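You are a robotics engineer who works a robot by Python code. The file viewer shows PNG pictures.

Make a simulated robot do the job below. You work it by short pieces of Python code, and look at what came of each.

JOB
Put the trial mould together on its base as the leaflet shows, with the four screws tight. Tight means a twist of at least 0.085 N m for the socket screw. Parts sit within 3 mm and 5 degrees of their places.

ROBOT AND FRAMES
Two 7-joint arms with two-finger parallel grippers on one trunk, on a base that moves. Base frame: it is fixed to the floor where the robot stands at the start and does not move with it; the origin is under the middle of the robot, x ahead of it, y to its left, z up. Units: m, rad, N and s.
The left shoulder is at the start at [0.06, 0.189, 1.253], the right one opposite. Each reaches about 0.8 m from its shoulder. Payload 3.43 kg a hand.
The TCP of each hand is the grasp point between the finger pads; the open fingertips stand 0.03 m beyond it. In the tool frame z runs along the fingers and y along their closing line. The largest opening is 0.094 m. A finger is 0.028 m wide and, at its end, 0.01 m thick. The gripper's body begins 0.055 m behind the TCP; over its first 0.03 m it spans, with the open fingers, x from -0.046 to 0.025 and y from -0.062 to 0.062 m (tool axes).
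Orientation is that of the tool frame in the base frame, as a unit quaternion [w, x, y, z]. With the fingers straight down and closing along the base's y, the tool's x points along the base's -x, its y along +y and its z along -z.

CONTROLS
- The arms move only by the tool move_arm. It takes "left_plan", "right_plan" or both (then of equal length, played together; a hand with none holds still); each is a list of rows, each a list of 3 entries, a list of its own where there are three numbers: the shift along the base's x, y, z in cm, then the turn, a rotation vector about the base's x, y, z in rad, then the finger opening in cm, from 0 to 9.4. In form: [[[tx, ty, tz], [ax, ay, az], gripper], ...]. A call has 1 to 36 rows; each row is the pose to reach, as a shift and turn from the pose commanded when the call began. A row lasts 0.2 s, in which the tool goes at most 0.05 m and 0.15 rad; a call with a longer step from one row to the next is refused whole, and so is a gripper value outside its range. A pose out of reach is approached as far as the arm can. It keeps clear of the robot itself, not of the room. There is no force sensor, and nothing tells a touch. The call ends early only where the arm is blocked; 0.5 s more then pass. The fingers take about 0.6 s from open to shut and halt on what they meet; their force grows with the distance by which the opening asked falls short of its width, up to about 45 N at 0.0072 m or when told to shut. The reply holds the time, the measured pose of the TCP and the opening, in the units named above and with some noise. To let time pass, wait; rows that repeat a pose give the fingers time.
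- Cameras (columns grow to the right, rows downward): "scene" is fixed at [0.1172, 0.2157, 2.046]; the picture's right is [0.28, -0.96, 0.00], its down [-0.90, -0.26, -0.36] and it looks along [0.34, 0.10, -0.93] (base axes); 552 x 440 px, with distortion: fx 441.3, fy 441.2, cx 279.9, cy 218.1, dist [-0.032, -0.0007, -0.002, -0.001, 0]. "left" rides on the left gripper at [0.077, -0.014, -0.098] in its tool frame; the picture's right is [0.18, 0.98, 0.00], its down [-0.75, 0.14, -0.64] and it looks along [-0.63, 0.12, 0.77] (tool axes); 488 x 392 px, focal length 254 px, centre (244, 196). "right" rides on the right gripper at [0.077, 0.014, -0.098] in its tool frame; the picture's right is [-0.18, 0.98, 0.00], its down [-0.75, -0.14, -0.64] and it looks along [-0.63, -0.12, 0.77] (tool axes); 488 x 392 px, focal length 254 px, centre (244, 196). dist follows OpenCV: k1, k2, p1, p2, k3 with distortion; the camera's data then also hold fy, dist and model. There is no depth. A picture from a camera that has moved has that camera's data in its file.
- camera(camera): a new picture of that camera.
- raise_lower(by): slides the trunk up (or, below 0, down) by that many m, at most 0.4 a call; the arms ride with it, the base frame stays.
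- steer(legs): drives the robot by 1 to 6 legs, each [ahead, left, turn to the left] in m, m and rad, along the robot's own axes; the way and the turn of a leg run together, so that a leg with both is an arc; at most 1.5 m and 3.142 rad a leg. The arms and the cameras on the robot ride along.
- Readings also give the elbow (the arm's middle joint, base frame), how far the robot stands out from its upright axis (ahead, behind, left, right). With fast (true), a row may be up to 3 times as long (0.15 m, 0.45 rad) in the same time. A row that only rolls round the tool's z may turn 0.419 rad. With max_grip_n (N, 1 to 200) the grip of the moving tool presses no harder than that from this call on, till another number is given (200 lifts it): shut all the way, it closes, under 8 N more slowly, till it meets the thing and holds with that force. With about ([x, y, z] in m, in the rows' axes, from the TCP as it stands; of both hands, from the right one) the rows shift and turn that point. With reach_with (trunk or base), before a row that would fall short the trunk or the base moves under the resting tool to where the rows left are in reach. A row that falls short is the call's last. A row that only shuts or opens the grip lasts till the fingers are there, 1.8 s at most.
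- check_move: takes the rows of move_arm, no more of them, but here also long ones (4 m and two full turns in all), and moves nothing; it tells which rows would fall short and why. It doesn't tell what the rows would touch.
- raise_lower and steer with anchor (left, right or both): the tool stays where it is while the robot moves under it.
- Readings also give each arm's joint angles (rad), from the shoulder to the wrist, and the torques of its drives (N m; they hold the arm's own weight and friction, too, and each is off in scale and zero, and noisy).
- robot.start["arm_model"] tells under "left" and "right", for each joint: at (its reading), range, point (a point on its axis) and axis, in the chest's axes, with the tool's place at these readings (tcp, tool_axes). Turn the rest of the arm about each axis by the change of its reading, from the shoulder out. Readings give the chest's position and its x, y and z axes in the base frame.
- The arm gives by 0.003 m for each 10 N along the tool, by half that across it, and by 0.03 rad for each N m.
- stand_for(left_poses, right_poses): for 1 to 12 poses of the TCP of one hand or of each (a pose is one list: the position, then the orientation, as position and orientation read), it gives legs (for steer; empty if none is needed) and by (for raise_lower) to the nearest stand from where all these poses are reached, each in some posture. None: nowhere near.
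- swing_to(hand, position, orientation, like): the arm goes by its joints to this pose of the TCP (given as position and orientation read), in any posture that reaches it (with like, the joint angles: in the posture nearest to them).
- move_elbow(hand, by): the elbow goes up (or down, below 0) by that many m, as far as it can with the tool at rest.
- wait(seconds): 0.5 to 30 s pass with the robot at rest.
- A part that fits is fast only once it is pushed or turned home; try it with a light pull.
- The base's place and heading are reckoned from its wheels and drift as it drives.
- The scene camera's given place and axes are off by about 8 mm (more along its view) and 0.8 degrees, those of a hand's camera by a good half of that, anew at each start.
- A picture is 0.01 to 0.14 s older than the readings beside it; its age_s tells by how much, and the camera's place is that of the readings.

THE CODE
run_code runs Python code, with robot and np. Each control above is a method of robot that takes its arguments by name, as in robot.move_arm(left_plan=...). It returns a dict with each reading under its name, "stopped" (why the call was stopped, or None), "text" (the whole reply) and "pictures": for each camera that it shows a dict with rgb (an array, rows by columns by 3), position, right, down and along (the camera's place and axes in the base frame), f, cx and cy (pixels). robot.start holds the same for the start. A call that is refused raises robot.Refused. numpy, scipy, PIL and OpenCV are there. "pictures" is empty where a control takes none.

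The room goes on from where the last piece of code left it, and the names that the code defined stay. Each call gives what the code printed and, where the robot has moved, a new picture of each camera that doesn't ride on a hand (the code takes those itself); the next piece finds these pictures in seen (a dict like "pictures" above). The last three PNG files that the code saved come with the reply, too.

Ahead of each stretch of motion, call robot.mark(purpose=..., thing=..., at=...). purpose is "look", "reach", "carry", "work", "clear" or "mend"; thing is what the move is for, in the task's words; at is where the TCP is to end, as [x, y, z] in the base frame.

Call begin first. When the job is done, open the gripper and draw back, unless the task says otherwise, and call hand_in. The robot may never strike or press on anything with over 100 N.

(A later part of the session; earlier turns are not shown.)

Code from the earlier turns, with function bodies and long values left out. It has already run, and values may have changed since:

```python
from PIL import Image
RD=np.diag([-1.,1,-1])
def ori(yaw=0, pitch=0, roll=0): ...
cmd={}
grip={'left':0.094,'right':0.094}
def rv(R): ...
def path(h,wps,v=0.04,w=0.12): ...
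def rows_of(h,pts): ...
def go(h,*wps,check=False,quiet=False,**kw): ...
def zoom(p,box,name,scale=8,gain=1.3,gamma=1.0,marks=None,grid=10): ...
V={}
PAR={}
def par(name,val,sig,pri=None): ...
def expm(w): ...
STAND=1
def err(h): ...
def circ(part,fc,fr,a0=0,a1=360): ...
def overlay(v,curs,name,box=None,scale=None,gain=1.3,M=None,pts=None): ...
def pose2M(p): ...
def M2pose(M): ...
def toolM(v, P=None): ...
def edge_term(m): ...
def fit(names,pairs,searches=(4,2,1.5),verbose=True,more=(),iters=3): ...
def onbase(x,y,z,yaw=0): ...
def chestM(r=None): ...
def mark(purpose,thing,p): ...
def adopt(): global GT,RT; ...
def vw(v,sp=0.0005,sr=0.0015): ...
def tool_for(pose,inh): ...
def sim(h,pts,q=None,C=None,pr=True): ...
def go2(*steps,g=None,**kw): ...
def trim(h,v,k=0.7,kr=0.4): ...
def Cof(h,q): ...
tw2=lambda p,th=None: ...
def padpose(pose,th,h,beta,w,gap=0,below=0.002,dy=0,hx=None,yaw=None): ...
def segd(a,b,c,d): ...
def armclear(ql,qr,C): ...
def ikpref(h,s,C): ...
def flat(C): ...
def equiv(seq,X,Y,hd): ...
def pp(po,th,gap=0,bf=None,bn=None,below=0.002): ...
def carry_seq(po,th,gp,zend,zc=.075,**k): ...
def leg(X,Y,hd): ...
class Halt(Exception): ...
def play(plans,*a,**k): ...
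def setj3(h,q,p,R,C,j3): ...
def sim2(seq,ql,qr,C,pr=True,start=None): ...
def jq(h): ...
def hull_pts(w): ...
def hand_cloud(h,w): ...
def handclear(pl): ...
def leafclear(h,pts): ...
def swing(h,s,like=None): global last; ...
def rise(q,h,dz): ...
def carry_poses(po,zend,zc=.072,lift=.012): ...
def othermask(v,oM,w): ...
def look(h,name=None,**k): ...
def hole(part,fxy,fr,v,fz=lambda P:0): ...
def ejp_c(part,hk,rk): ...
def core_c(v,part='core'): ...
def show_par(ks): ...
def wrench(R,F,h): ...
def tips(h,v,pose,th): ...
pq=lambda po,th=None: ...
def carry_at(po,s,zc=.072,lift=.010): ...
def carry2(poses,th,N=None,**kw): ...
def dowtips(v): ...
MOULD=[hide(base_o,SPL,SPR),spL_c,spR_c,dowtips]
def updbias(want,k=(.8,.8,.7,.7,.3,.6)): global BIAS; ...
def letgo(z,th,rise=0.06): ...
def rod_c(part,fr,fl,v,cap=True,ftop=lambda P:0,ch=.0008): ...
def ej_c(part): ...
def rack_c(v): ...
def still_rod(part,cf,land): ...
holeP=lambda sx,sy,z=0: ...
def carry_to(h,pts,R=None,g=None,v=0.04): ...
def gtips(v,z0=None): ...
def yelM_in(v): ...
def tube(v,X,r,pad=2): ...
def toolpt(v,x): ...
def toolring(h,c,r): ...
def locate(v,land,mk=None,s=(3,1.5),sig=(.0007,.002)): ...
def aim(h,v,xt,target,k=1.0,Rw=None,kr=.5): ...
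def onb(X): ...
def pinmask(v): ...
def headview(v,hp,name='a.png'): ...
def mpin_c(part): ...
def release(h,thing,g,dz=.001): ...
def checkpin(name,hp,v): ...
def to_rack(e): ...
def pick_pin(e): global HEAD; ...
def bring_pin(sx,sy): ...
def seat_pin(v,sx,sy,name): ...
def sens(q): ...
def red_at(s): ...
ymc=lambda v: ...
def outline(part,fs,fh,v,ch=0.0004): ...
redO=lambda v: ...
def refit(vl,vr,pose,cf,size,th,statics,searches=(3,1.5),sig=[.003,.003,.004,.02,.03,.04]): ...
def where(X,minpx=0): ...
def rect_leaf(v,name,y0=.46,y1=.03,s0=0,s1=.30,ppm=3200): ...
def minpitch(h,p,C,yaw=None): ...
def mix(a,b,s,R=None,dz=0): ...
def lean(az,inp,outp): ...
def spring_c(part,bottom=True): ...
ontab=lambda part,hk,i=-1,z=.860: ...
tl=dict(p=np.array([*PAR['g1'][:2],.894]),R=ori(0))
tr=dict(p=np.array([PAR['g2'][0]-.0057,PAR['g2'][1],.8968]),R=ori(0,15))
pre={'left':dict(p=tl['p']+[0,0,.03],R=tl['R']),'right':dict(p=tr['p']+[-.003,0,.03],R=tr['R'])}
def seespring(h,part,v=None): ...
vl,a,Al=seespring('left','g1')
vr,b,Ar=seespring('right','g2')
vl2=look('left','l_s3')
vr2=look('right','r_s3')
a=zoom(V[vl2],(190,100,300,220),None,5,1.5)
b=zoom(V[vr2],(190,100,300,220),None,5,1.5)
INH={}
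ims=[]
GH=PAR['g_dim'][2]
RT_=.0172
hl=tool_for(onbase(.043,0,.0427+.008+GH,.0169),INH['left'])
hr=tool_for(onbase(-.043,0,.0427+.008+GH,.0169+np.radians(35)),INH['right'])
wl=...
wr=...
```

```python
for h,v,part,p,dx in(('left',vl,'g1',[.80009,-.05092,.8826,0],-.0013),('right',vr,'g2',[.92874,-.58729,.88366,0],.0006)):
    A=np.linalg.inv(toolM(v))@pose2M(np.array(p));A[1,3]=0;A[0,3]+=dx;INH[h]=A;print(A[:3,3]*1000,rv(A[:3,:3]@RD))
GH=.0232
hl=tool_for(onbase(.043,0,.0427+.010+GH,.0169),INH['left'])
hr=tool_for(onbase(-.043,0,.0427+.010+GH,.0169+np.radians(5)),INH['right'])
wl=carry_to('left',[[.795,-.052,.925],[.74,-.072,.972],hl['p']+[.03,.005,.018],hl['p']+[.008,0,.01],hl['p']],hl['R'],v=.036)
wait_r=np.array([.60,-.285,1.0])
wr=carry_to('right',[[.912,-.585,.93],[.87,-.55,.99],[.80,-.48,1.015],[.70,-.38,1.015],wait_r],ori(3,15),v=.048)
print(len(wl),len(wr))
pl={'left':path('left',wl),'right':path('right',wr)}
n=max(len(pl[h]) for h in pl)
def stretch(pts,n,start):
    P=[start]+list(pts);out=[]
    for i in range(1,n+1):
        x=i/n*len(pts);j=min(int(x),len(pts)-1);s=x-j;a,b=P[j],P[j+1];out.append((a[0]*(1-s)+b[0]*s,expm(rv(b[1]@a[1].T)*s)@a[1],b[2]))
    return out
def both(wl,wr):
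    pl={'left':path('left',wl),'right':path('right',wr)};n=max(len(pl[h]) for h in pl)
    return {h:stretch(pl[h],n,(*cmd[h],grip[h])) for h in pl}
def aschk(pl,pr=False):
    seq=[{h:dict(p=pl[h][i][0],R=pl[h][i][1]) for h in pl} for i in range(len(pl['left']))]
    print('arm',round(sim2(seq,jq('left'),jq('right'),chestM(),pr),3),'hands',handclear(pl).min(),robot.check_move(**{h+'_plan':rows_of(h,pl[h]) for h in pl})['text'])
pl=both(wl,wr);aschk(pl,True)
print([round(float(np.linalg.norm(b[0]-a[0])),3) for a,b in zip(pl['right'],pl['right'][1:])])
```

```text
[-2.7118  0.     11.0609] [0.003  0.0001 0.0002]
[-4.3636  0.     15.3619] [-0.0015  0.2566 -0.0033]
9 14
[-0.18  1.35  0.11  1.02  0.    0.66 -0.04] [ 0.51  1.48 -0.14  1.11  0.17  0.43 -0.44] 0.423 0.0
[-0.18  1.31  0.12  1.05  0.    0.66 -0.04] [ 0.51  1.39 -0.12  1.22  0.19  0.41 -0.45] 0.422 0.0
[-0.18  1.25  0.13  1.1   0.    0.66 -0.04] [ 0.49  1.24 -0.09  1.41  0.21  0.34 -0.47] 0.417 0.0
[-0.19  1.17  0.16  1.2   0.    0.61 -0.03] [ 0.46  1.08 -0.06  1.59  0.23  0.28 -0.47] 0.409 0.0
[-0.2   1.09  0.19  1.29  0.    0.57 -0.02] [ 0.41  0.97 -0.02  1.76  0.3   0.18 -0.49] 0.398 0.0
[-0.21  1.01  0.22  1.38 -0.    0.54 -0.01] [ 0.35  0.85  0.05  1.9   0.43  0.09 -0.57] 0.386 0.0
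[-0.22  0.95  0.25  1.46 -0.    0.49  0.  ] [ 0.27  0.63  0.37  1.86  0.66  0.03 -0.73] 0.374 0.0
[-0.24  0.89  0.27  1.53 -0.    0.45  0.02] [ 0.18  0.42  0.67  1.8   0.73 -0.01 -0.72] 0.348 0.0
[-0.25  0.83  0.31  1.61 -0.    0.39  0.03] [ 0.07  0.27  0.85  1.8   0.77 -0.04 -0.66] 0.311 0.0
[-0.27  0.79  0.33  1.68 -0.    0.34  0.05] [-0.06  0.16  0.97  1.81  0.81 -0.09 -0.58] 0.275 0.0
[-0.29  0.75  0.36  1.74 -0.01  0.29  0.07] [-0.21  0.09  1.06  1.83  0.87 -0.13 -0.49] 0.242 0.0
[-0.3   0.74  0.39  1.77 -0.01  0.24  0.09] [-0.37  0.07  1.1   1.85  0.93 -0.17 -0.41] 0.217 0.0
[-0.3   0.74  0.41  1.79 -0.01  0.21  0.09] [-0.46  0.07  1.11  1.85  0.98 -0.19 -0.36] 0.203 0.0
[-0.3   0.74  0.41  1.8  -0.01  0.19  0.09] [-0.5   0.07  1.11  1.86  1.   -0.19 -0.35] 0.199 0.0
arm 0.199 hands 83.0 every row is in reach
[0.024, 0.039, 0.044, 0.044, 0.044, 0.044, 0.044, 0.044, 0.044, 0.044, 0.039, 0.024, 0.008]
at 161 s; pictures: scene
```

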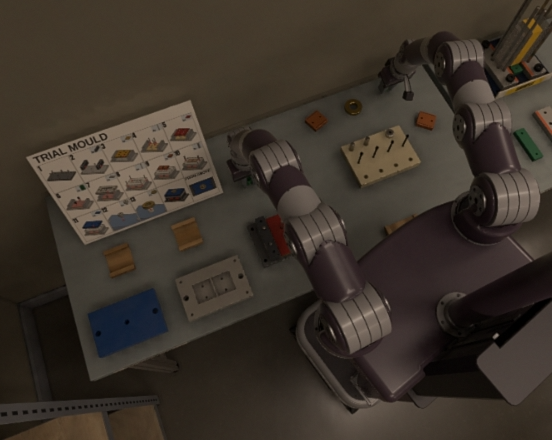

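```python
wait_r=np.array([.63,-.29,1.005])
wr=carry_to('right',[[.912,-.585,.93],[.87,-.55,.99],[.80,-.48,1.015],[.70,-.37,1.015],wait_r],v=.048)
for i,w in enumerate(wr): w['R']=ori(0,15*np.clip(1-(i-2)/6,0,1))
pl=both(wl,wr);aschk(pl,True)
q=sim('right',[dict(p=p,R=R) for p,R,g in pl['right']]+[dict(p=np.array([.56,-.17,1.0]),R=ori(0,8)),tool_for(onbase(-.043,0,.0427+.010+GH,.0169),INH['right'])],pr=False);print(np.round(q[-2:],2))
mark('carry','springs',tool_for(onbase(.043,0,RT_+GH,.0169),INH['left'])['p'])
r=play(pl)
vl=look('left','l_s4');vr=look('right','r_s4')
overlay(vl,[c for f_ in MOULD for c in f_(vl)],'a.png',box=(0,0,488,280),scale=2.6);overlay(vr,[c for f_ in MOULD+[rack_c] for c in f_(vr)],'b.png',box=(0,0,488,280),scale=2.6)
```

```text
[-0.18  1.35  0.11  1.02  0.    0.66 -0.04] [ 0.51  1.48 -0.14  1.12  0.17  0.43 -0.44] 0.423 0.0
[-0.18  1.3   0.12  1.06  0.    0.66 -0.04] [ 0.51  1.38 -0.12  1.23  0.19  0.4  -0.45] 0.422 0.0
[-0.18  1.24  0.13  1.12  0.    0.65 -0.04] [ 0.48  1.22 -0.09  1.44  0.21  0.32 -0.45] 0.416 0.0
[-0.19  1.14  0.17  1.23  0.    0.6  -0.03] [ 0.45  1.08 -0.07  1.59  0.15  0.33 -0.36] 0.406 0.0
[-0.2   1.06  0.2   1.32 -0.    0.56 -0.02] [ 0.39  0.98 -0.04  1.73  0.1   0.3  -0.26] 0.394 0.0
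[-0.21  0.98  0.23  1.41 -0.    0.52 -0.  ] [ 0.32  0.89 -0.02  1.86  0.05  0.28 -0.14] 0.382 0.0
[-0.23  0.91  0.26  1.5  -0.    0.47  0.01] [ 0.24  0.84  0.    1.95  0.    0.26 -0.02] 0.369 0.0
[-0.25  0.85  0.29  1.58 -0.    0.41  0.03] [ 0.15  0.8   0.03  2.03 -0.02  0.24  0.09] 0.333 0.0
[-0.26  0.8   0.33  1.66 -0.    0.36  0.05] [ 0.05  0.77  0.05  2.1  -0.01  0.23  0.18] 0.292 0.0
[-0.28  0.75  0.36  1.73 -0.01  0.3   0.07] [-0.07  0.74  0.08  2.17 -0.01  0.16  0.3 ] 0.251 0.0
[-0.3   0.74  0.38  1.77 -0.01  0.25  0.08] [-0.2   0.72  0.1   2.21 -0.01  0.11  0.43] 0.216 0.0
[-0.3   0.73  0.4   1.79 -0.01  0.21  0.09] [-0.28  0.72  0.11  2.23 -0.02  0.08  0.52] 0.195 0.0
[-0.3   0.74  0.41  1.8  -0.01  0.19  0.09] [-0.31  0.72  0.11  2.23 -0.02  0.07  0.55] 0.188 0.0
arm 0.188 hands 88.0 every row is in reach
[[-0.82  0.37  0.79  1.74 -0.61  0.21  1.63]
 [-1.    0.5   0.92  1.37 -0.76  0.36  1.94]]
t 165.2 left p=[ 0.6385 -0.1002  0.9634] err_mm=[-0.4  1.4  0.6] rot_mrad=[1. 0. 1.] w=0.0187
t 165.2 right p=[ 0.6257 -0.2898  1.0068] err_mm=[-4.3  0.2  1.8] rot_mrad=[-0.  6. -3.] w=0.0182
l_s4 tool [ 0.6387 -0.1002  0.9636] err_mm [-0.2   1.45  0.74] rot_mrad [ 0.8  0.3 -0.1]
r_s4 tool [ 0.626  -0.2897  1.006 ] err_mm [-4.04  0.35  1.04] rot_mrad [-0.   5.7 -3.7]
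at 165 s; pictures: scene, a.png, b.png
```

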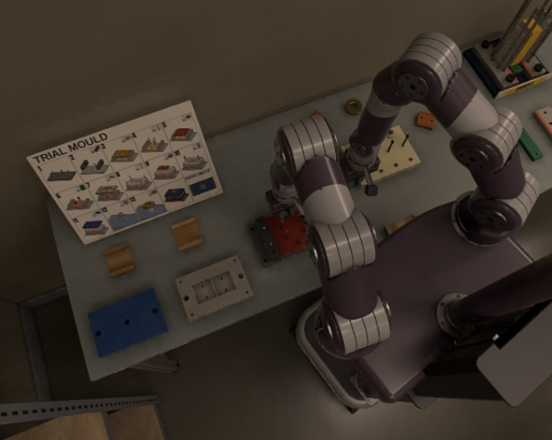

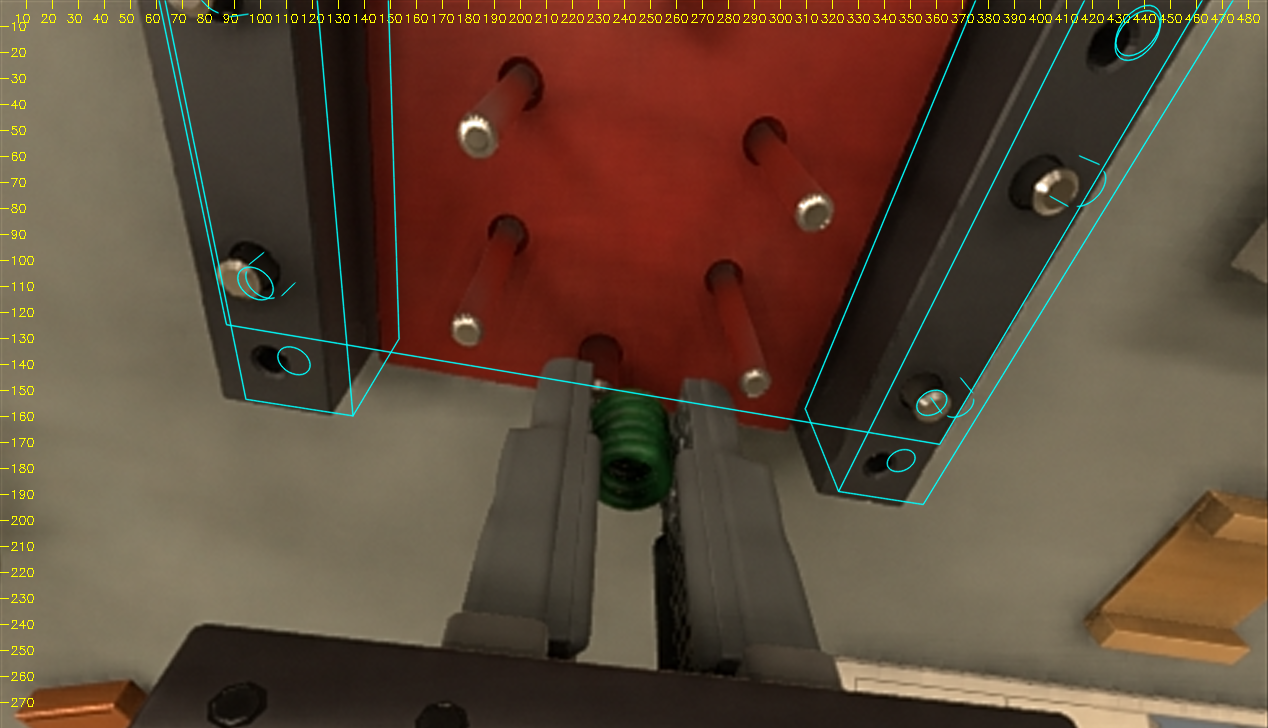

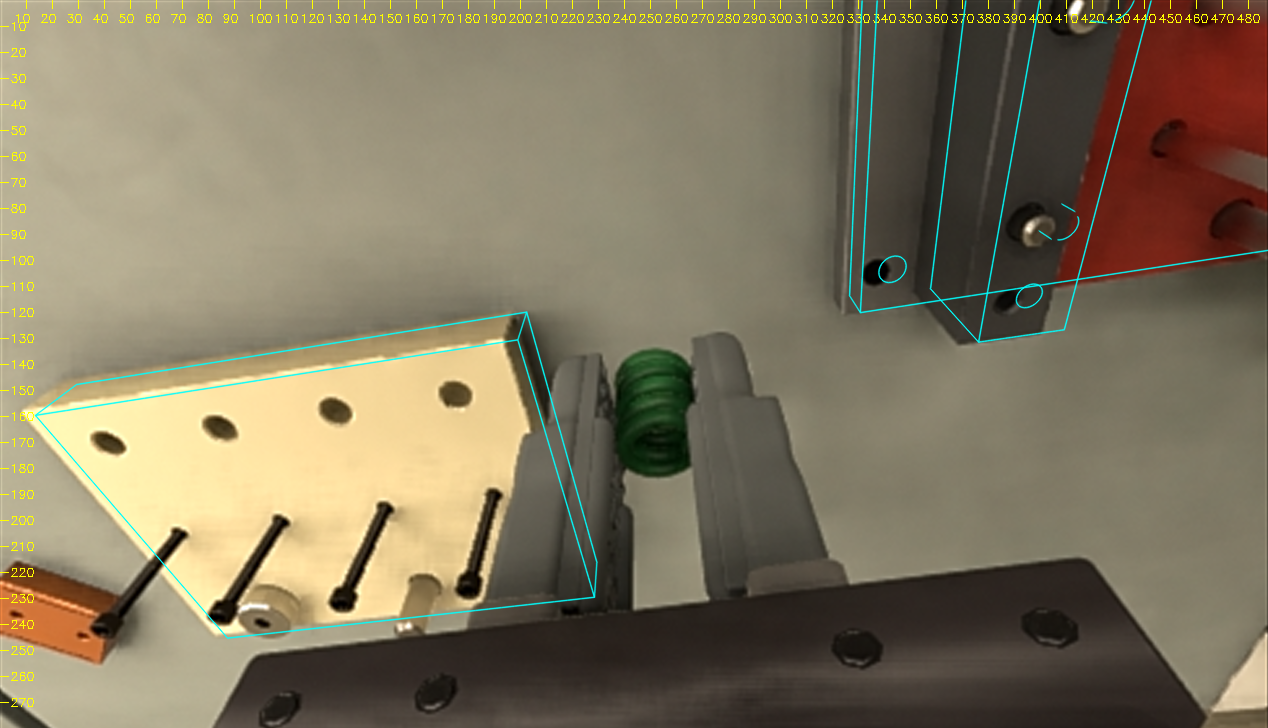

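```python
k='st%d'%STAND;PAR[k][1]=.006
def ejtops(v):
    C=[]
    for p in('pFL','pFR','pNL','pNR'): C+=[circ(p,lambda P:np.array([0,0,-.0008]),lambda P:.0029)]
    return C
sp_only=[MOULD[1],MOULD[2],dowtips]
M=fit([k],[(vl,c) for c in sp_only]+[(vr,MOULD[1]),(vr,rack_c)],(5,3),verbose=True)
M=fit([k,vw(vl),vw(vr)],[(vl,c) for c in sp_only]+[(vr,c) for c in MOULD]+[(vr,rack_c)],(2,1.5))
overlay(vl,[m['cur'] for m in M if m['v']==vl]+ejtops(vl)+gtips(vl,.018),'a.png',box=(0,0,488,280),scale=2.6,M=M);overlay(vr,[m['cur'] for m in M if m['v']==vr],'b.png',box=(0,0,488,280),scale=2.6,M=M)
```

```text
st6 [-1.11  4.92 -0.28 -2.12 -0.87  6.95] +- [0.04 0.03 0.05 0.32 0.6  0.24]
n 605 median|r| px 0.379
st6 [-1.72  4.98  0.17 -0.38 -0.61  8.1 ] +- [0.39 0.39 0.23 0.6  0.63 1.07]
vw_l_s4 [ 0.09  0.24 -0.39 -1.38 -1.84 -0.5 ] +- [0.38 0.38 0.24 1.   1.06 1.07]
vw_r_s4 [-0.1  -0.2   0.86  0.91 -1.15  0.77] +- [0.38 0.38 0.27 0.81 1.01 1.06]
n 844 median|r| px 0.282
at 165 s; pictures: a.png, b.png
```

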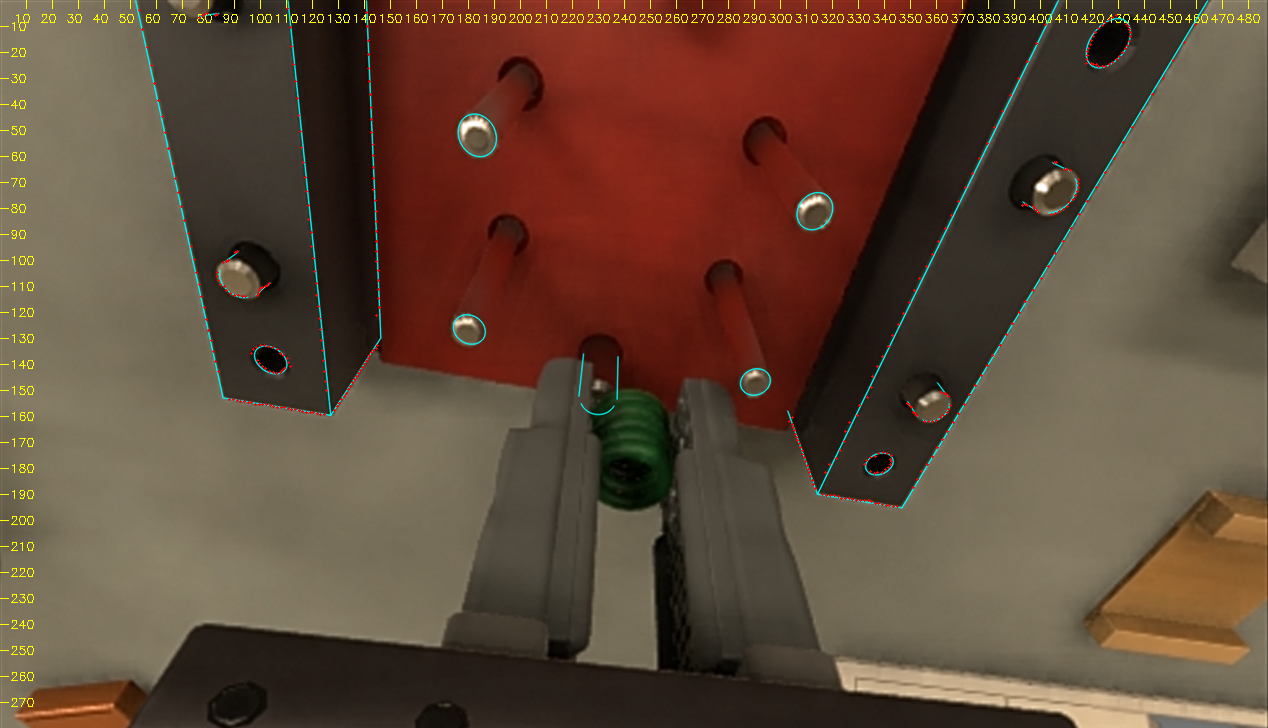

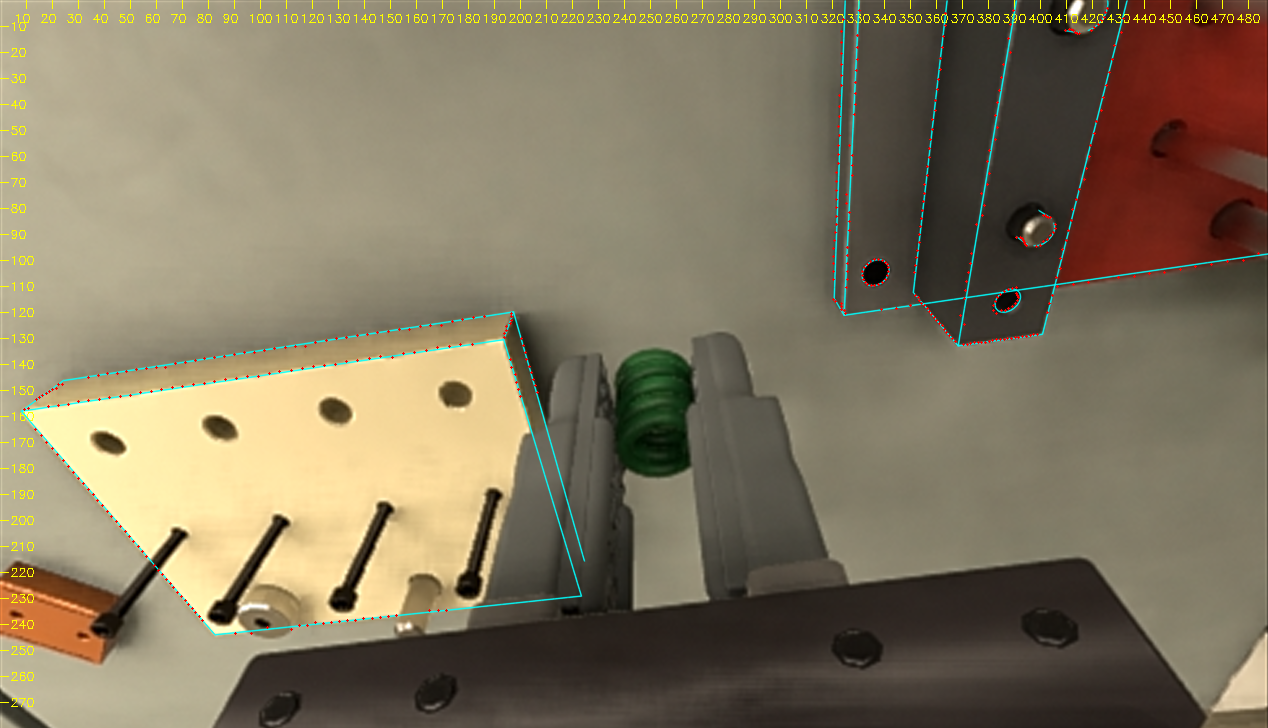

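```python
adopt()
LAND2=sp_only+[ejtops]
xb={h:(INH[h]@[0,0,-GH,1])[:3] for h in INH}
print(onb(toolpt(vl,xb['left'])))
Rwl=tool_for(onbase(.043,0,0,.0169),INH['left'])['R']
a=aim('left',vl,xb['left'],onbase(.043,0,.0427+.003)[:3],1.0,Rwl)
go('left',dict(**a,n=2))
def check_spring(h,land,png='a.png'):
    v=look(h);M=locate(v,land);print('spring bottom on base',onb(toolpt(v,xb[h])),'tilt',np.round(M2pose(toolM(v)@INH[h])[4:]*1000,1),'corr',np.round(PAR['vw_'+v]*1000,1))
    par('gh',M2pose(toolM(v)@INH[h]),1);overlay(v,spring_c('gh')(v)+gtips(v,.018)+ejtops(v),png,box=(160,70,330,220),M=M,gain=1.6);return v
vl=check_spring('left',LAND2)
```

```text
[41.27  6.8  53.37]
t 166.1 left p=[ 0.6384 -0.1015  0.955 ] err_mm=[-0.4  1.6 -0.4] rot_mrad=[ 1. -1.  5.] w=0.0187
l114 tool [ 0.6387 -0.1016  0.9549] err_mm [-0.13  1.47 -0.46] rot_mrad [ 0.  -0.6  3.8]
spring bottom on base [42.43 -0.22 44.85] tilt [-1.1 -5.8] corr [-1.1  0.1 -0.4 -1.2 -5.7 -1.8]
at 166 s; pictures: scene, a.png
```

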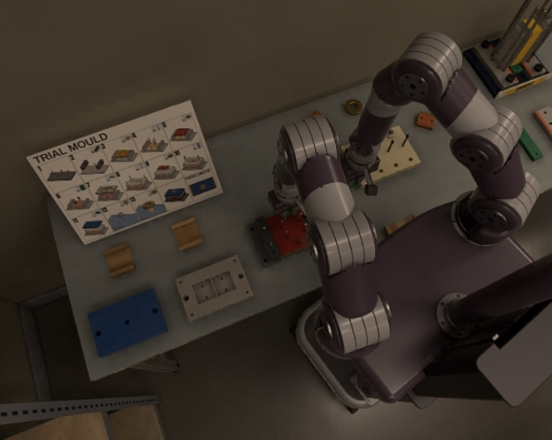

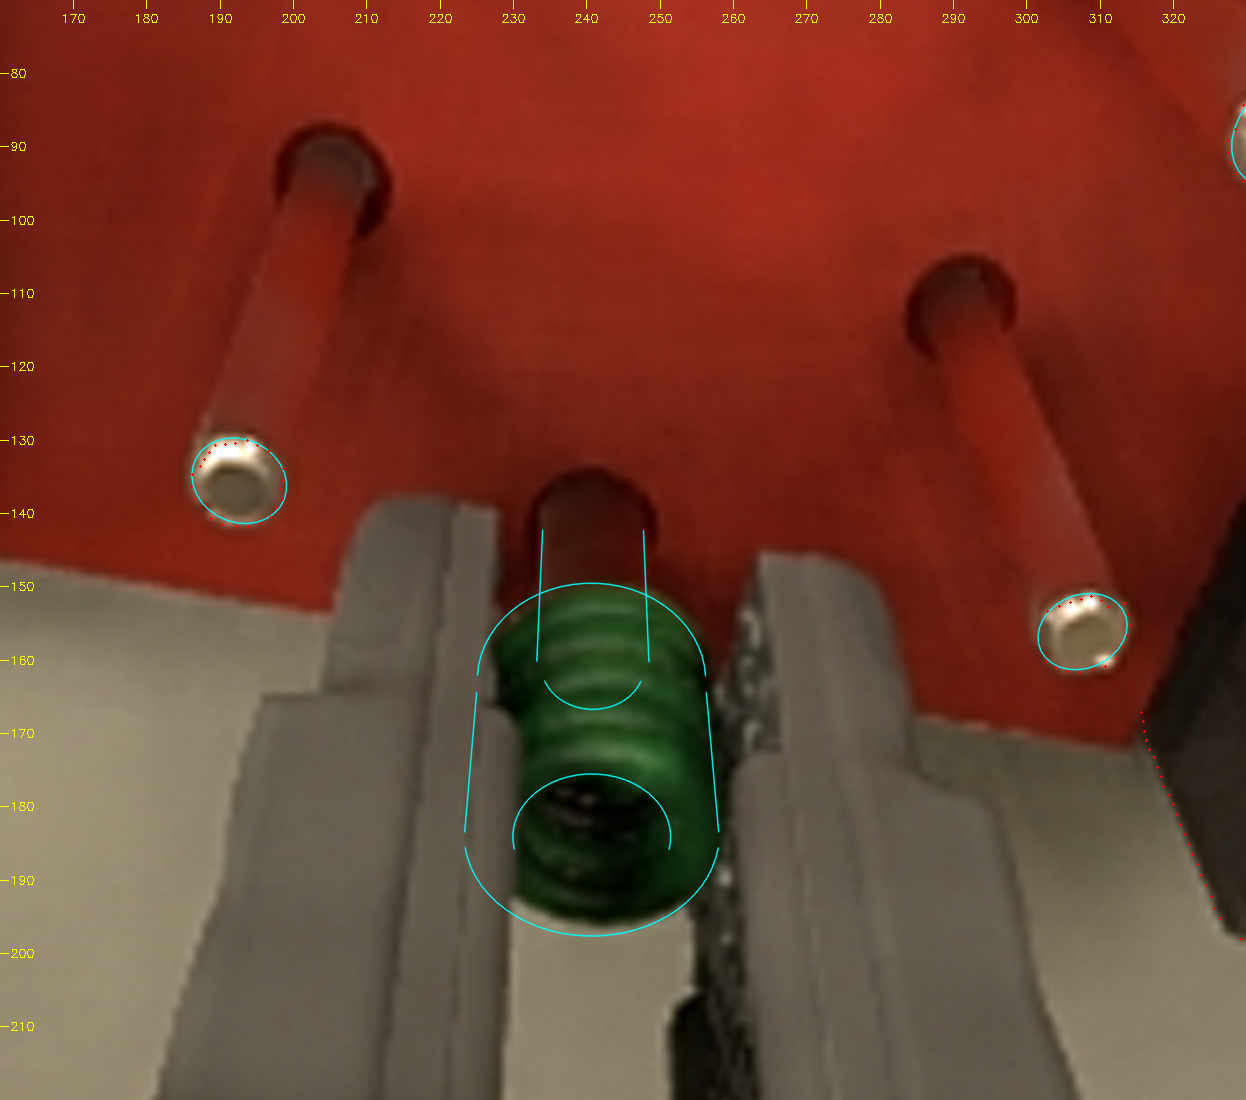

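```python
a=aim('left',vl,xb['left'],onbase(.043,0,.038)[:3],.8)
b=dict(p=a['p']+[0,0,RT_+.0002-.038],R=a['R'])
go('left',dict(**a,n=2),dict(**b,n=2))
vl=check_spring('left',sp_only)
```

```text
t 167.3 left p=[ 0.6407 -0.1024  0.9289] err_mm=[1.4 0.6 1. ] rot_mrad=[ 1. -5.  5.] w=0.0187
l115 tool [ 0.6401 -0.1024  0.9288] err_mm [0.84 0.53 0.82] rot_mrad [ 0.6 -6.5  4.5]
spring bottom on base [44.14 -0.46 18.65] tilt [-0.4 -8.7] corr [-0.6  0.5 -0.2 -1.1 -2.7 -0.8]
at 167 s; pictures: scene, a.png
```

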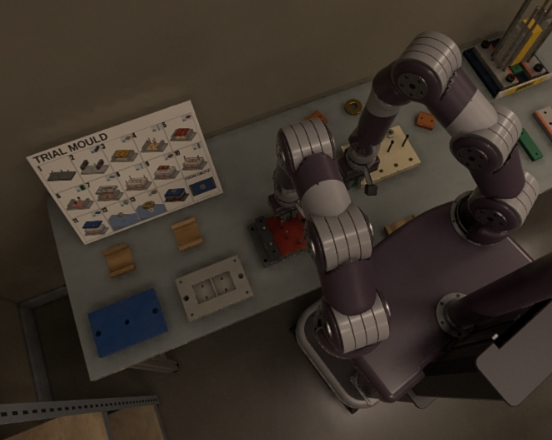

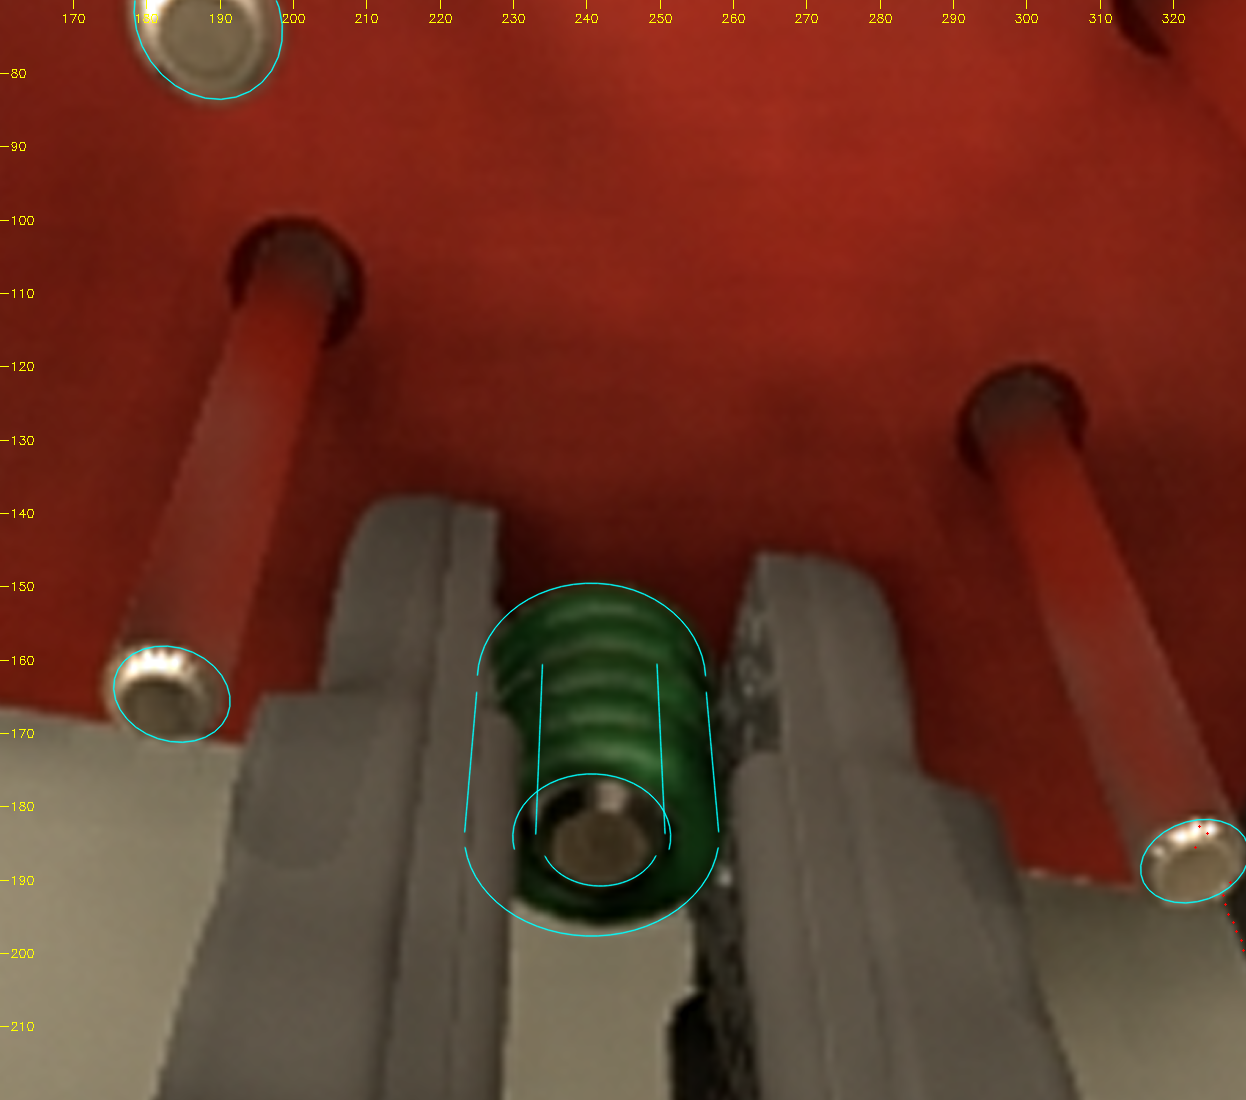

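```python
p0=cmd['left'][0].copy();mark('clear','spring',p0+[0,0,.06])
go('left',dict(p=p0+[0,0,-.0005],g=.028,n=2),quiet=True)
hr=tool_for(onbase(-.043,0,.0427+.009+GH,.0169),INH['right']);e,er=err('right');print(e,er)
hr['p']=hr['p']-.5*e
wl=carry_to('left',[p0+[0,0,.04],p0+[-.003,.012,.07],[.60,-.01,1.005],[.54,.11,.995],[.528,.16,.975]],ori(-1),g=None,v=.045)
for i,w in enumerate(wl): w['g']=.028 if i<4 else .016
wr=[dict(p=cmd['right'][0],n=2)]+carry_to('right',[[.575,-.22,1.003],hr['p']+[-.004,-.03,.03],hr['p']+[-.002,-.006,.014],hr['p']],hr['R'],v=.036)
pl=both(wl,wr);aschk(pl,True);print(handclear(pl))
```

```text
[-0.0021  0.0008  0.0023] [ 0.0004  0.0049 -0.0031]
[-0.33  0.81  0.44  1.71 -0.02  0.17  0.12] [-0.3   0.68  0.19  2.18 -0.    0.09  0.52] 0.181 0.0
[-0.33  0.74  0.43  1.76 -0.01  0.22  0.11] [-0.3   0.68  0.19  2.18 -0.    0.09  0.52] 0.181 0.0
[-0.29  0.63  0.41  1.84 -0.01  0.26  0.07] [-0.33  0.67  0.2   2.19 -0.08  0.07  0.63] 0.186 0.0
[-0.18  0.59  0.43  1.9  -0.01  0.22 -0.04] [-0.43  0.54  0.43  2.08 -0.36  0.07  1.01] 0.198 0.0
[-0.06  0.56  0.44  1.94 -0.01  0.2  -0.16] [-0.55  0.36  0.72  1.92 -0.51  0.11  1.28] 0.214 0.0
[ 0.06  0.55  0.46  1.97 -0.01  0.17 -0.28] [-0.67  0.27  0.88  1.79 -0.57  0.16  1.46] 0.226 0.0
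[ 0.18  0.55  0.47  1.98 -0.01  0.15 -0.41] [-0.78  0.26  0.95  1.67 -0.61  0.22  1.6 ] 0.233 0.0
[ 0.31  0.56  0.47  1.97 -0.01  0.14 -0.55] [-0.87  0.28  0.98  1.57 -0.63  0.28  1.7 ] 0.223 0.0
[ 0.43  0.6   0.46  1.93 -0.    0.15 -0.67] [-0.94  0.34  1.    1.45 -0.65  0.33  1.79] 0.212 0.0
[ 0.5   0.65  0.46  1.88 -0.    0.16 -0.74] [-0.97  0.42  1.01  1.34 -0.7   0.36  1.86] 0.209 0.0
[ 0.52  0.66  0.45  1.86 -0.    0.17 -0.77] [-0.98  0.44  1.03  1.3  -0.73  0.37  1.89] 0.211 0.0
arm 0.181 hands 81.0 every row is in reach
[ 81.  81.  89. 106. 119. 129. 135. 142. 149. 155. 160.]
at 168 s; pictures: scene
```

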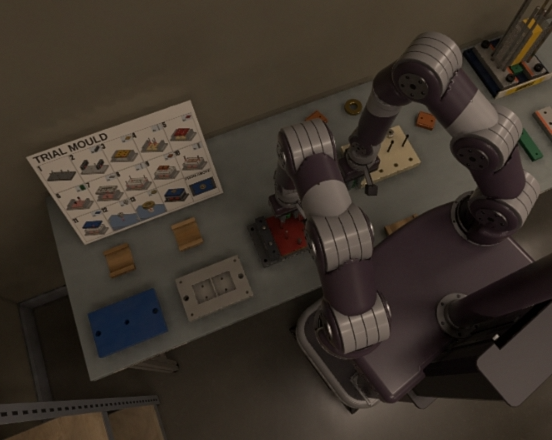

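```python
mark('carry','second spring',tool_for(onbase(-.043,0,RT_+GH,.0169),INH['right'])['p'])
r=play(pl)
vc=look('left','l_c1')
vr=check_spring('right',MOULD)
overlay(vr,[c for f_ in MOULD for c in f_(vr)],'b.png',box=(0,0,488,260),scale=2.6)
overlay(vc,core_c(vc),'c.png',box=(0,0,488,260),scale=2.6)
```

```text
t 171.6 left p=[0.527  0.1604 0.9747] err_mm=[-1.   0.4 -0.3] rot_mrad=[ 0.  1. -5.] w=0.0154
t 171.6 right p=[ 0.5474 -0.1017  0.9651] err_mm=[-1.1 -1.2  1.8] rot_mrad=[-3.  0. -2.] w=0.0182
l_c1 tool [0.5261 0.1606 0.9742] err_mm [-1.92  0.56 -0.84] rot_mrad [ 0.2  1.1 -3.8]
r117 tool [ 0.5469 -0.1007  0.9653] err_mm [-1.67 -0.16  1.98] rot_mrad [-3.1 -0.6 -1.4]
spring bottom on base [-43.47  -1.12  52.27] tilt [-2.1 -2.1] corr [-0.1 -0.6 -0.4  1.  -1.5  0.5]
at 172 s; pictures: scene, a.png, b.png, c.png
```

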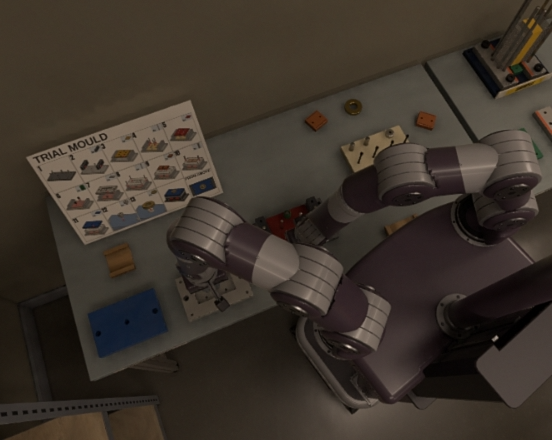

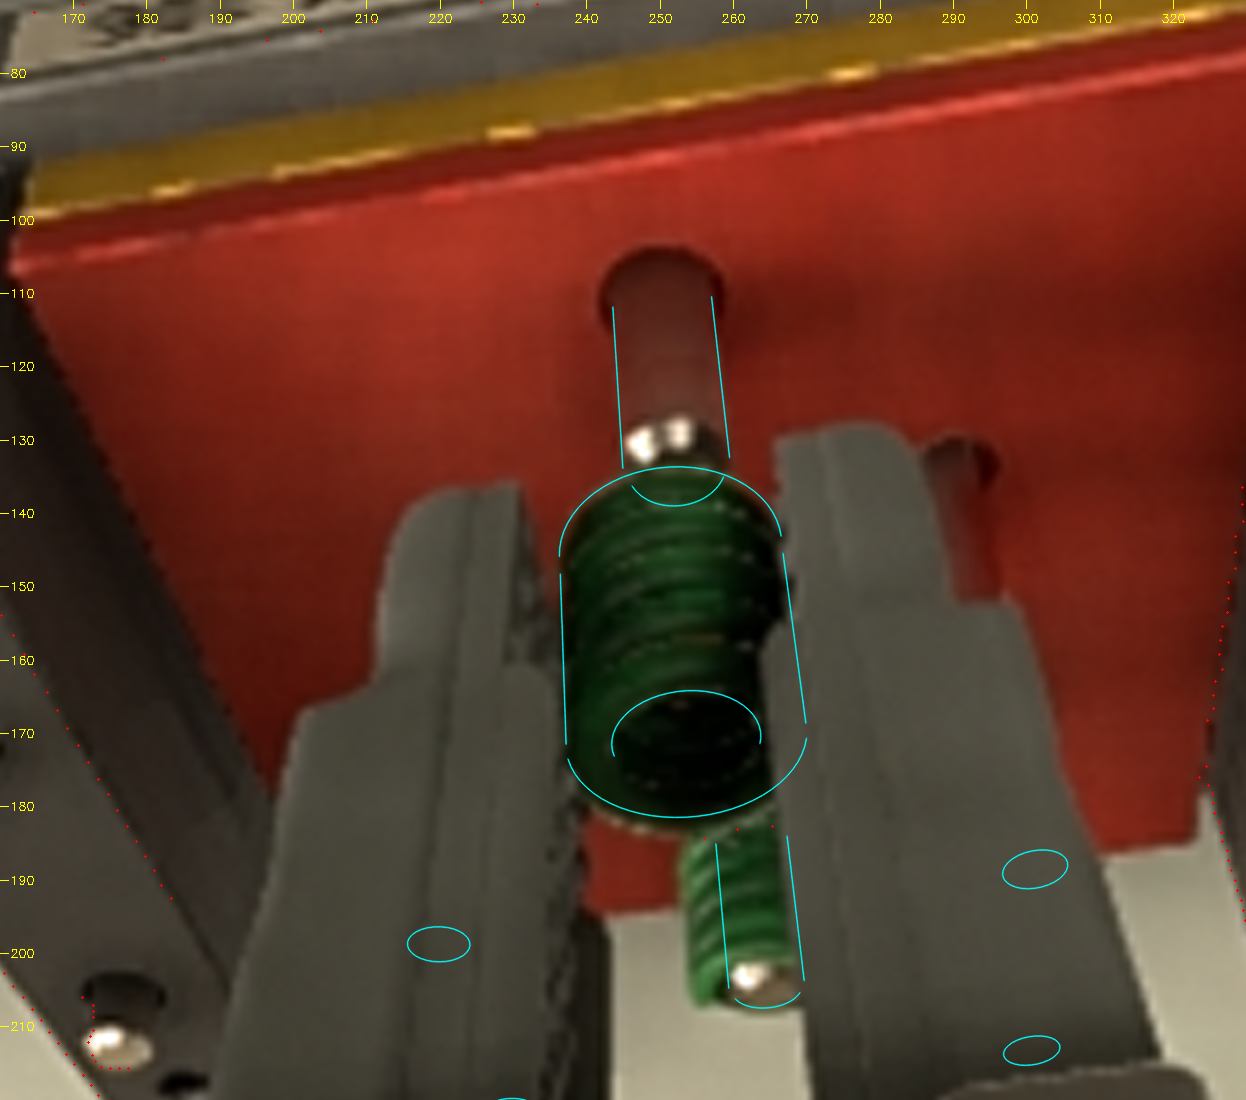

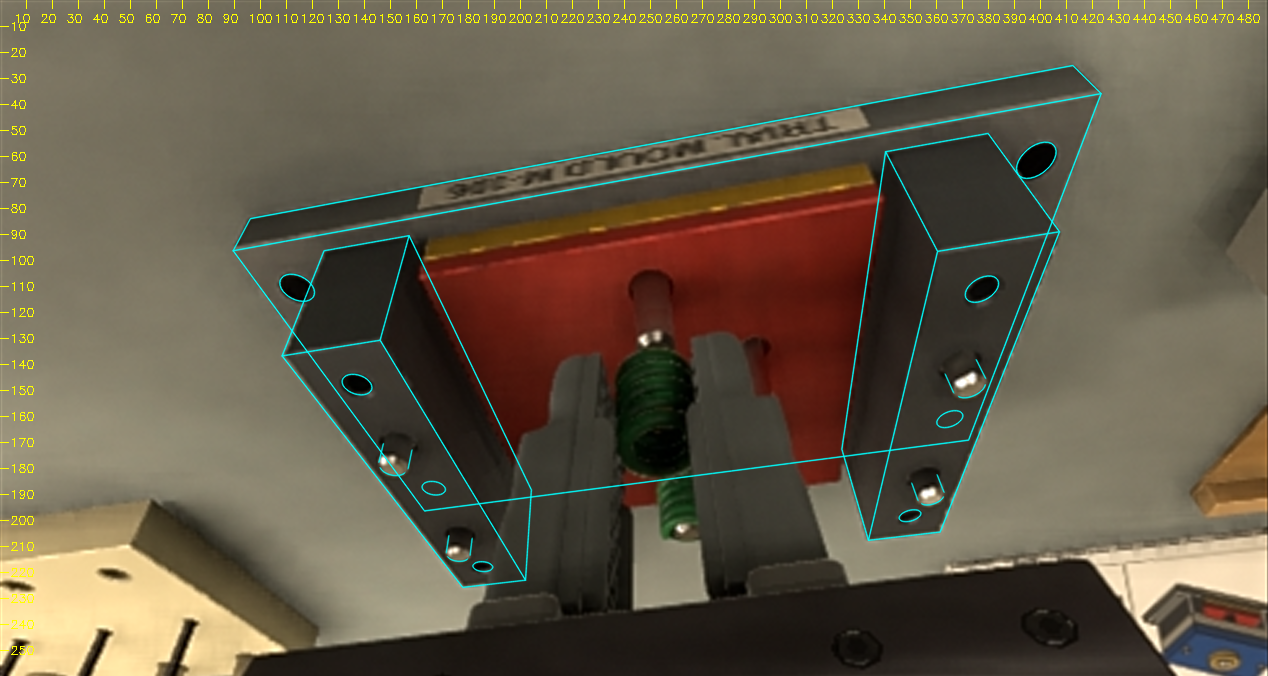

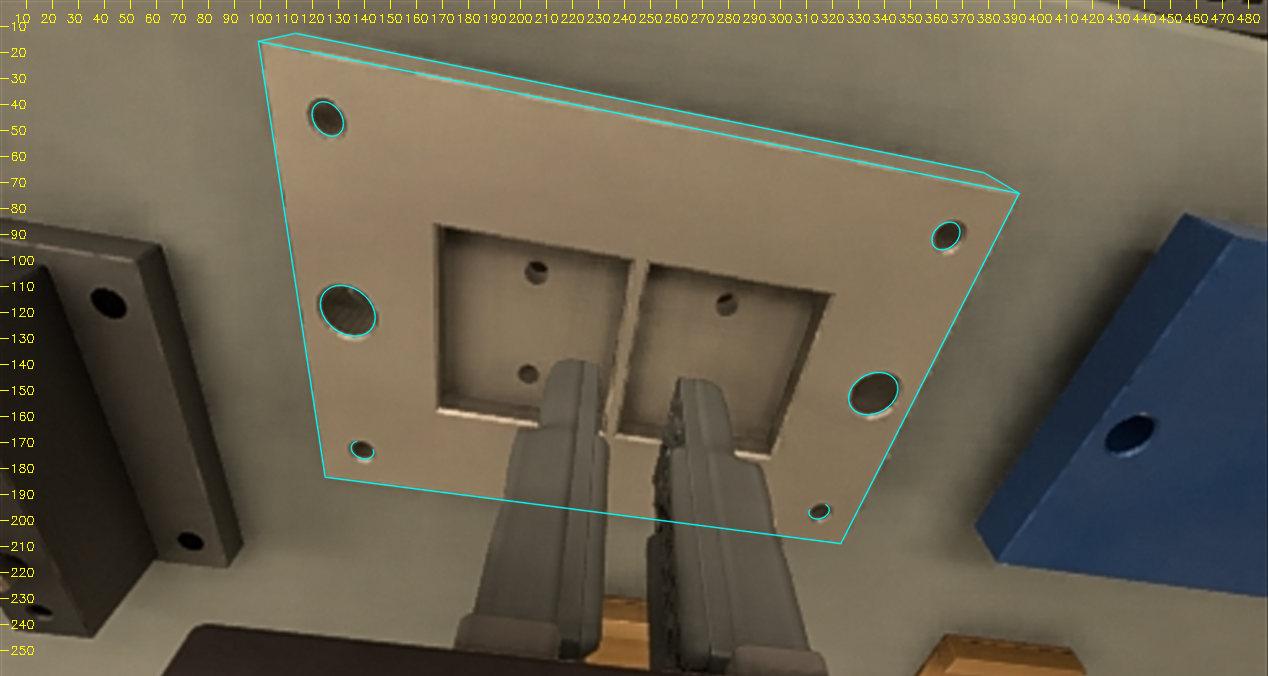

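```python
a=aim('right',vr,xb['right'],onbase(-.043,0,.0455)[:3],1.0)
go('right',dict(**a,n=1),dict(p=a['p']+[0,0,-.003],n=1),dict(p=a['p']+[0,0,-.008],n=1),dict(p=a['p']+[0,0,RT_+.0003-.0455],n=2))
vr=check_spring('right',MOULD)
M=fit(['core',vw(vc)],[(vc,core_c)],(2,1.5))
zoom(V[vc],(155,75,335,190),'b.png',7,1.5)
```

```text
t 173.0 right p=[ 0.5485 -0.1007  0.9308] err_mm=[-0.5 -1.3  2.2] rot_mrad=[-5. -4. -1.] w=0.0182
r118 tool [ 0.5477 -0.0995  0.9305] err_mm [-1.26 -0.14  1.89] rot_mrad [-5.2 -2.8 -1.6]
spring bottom on base [-42.71   0.43  18.09] tilt [-5.  -5.9] corr [-0.4  0.1  0.1  0.2 -3.1 -0.4]
core [532.54 160.4  897.35 -18.33] +- [0.54 0.58 0.52 1.64]
vw_l_c1 [-0.   -0.    0.    0.32  0.16  0.  ] +- [0.5  0.5  0.5  1.22 1.14 1.5 ]
n 306 median|r| px 0.175
at 173 s; pictures: scene, a.png, b.png
```

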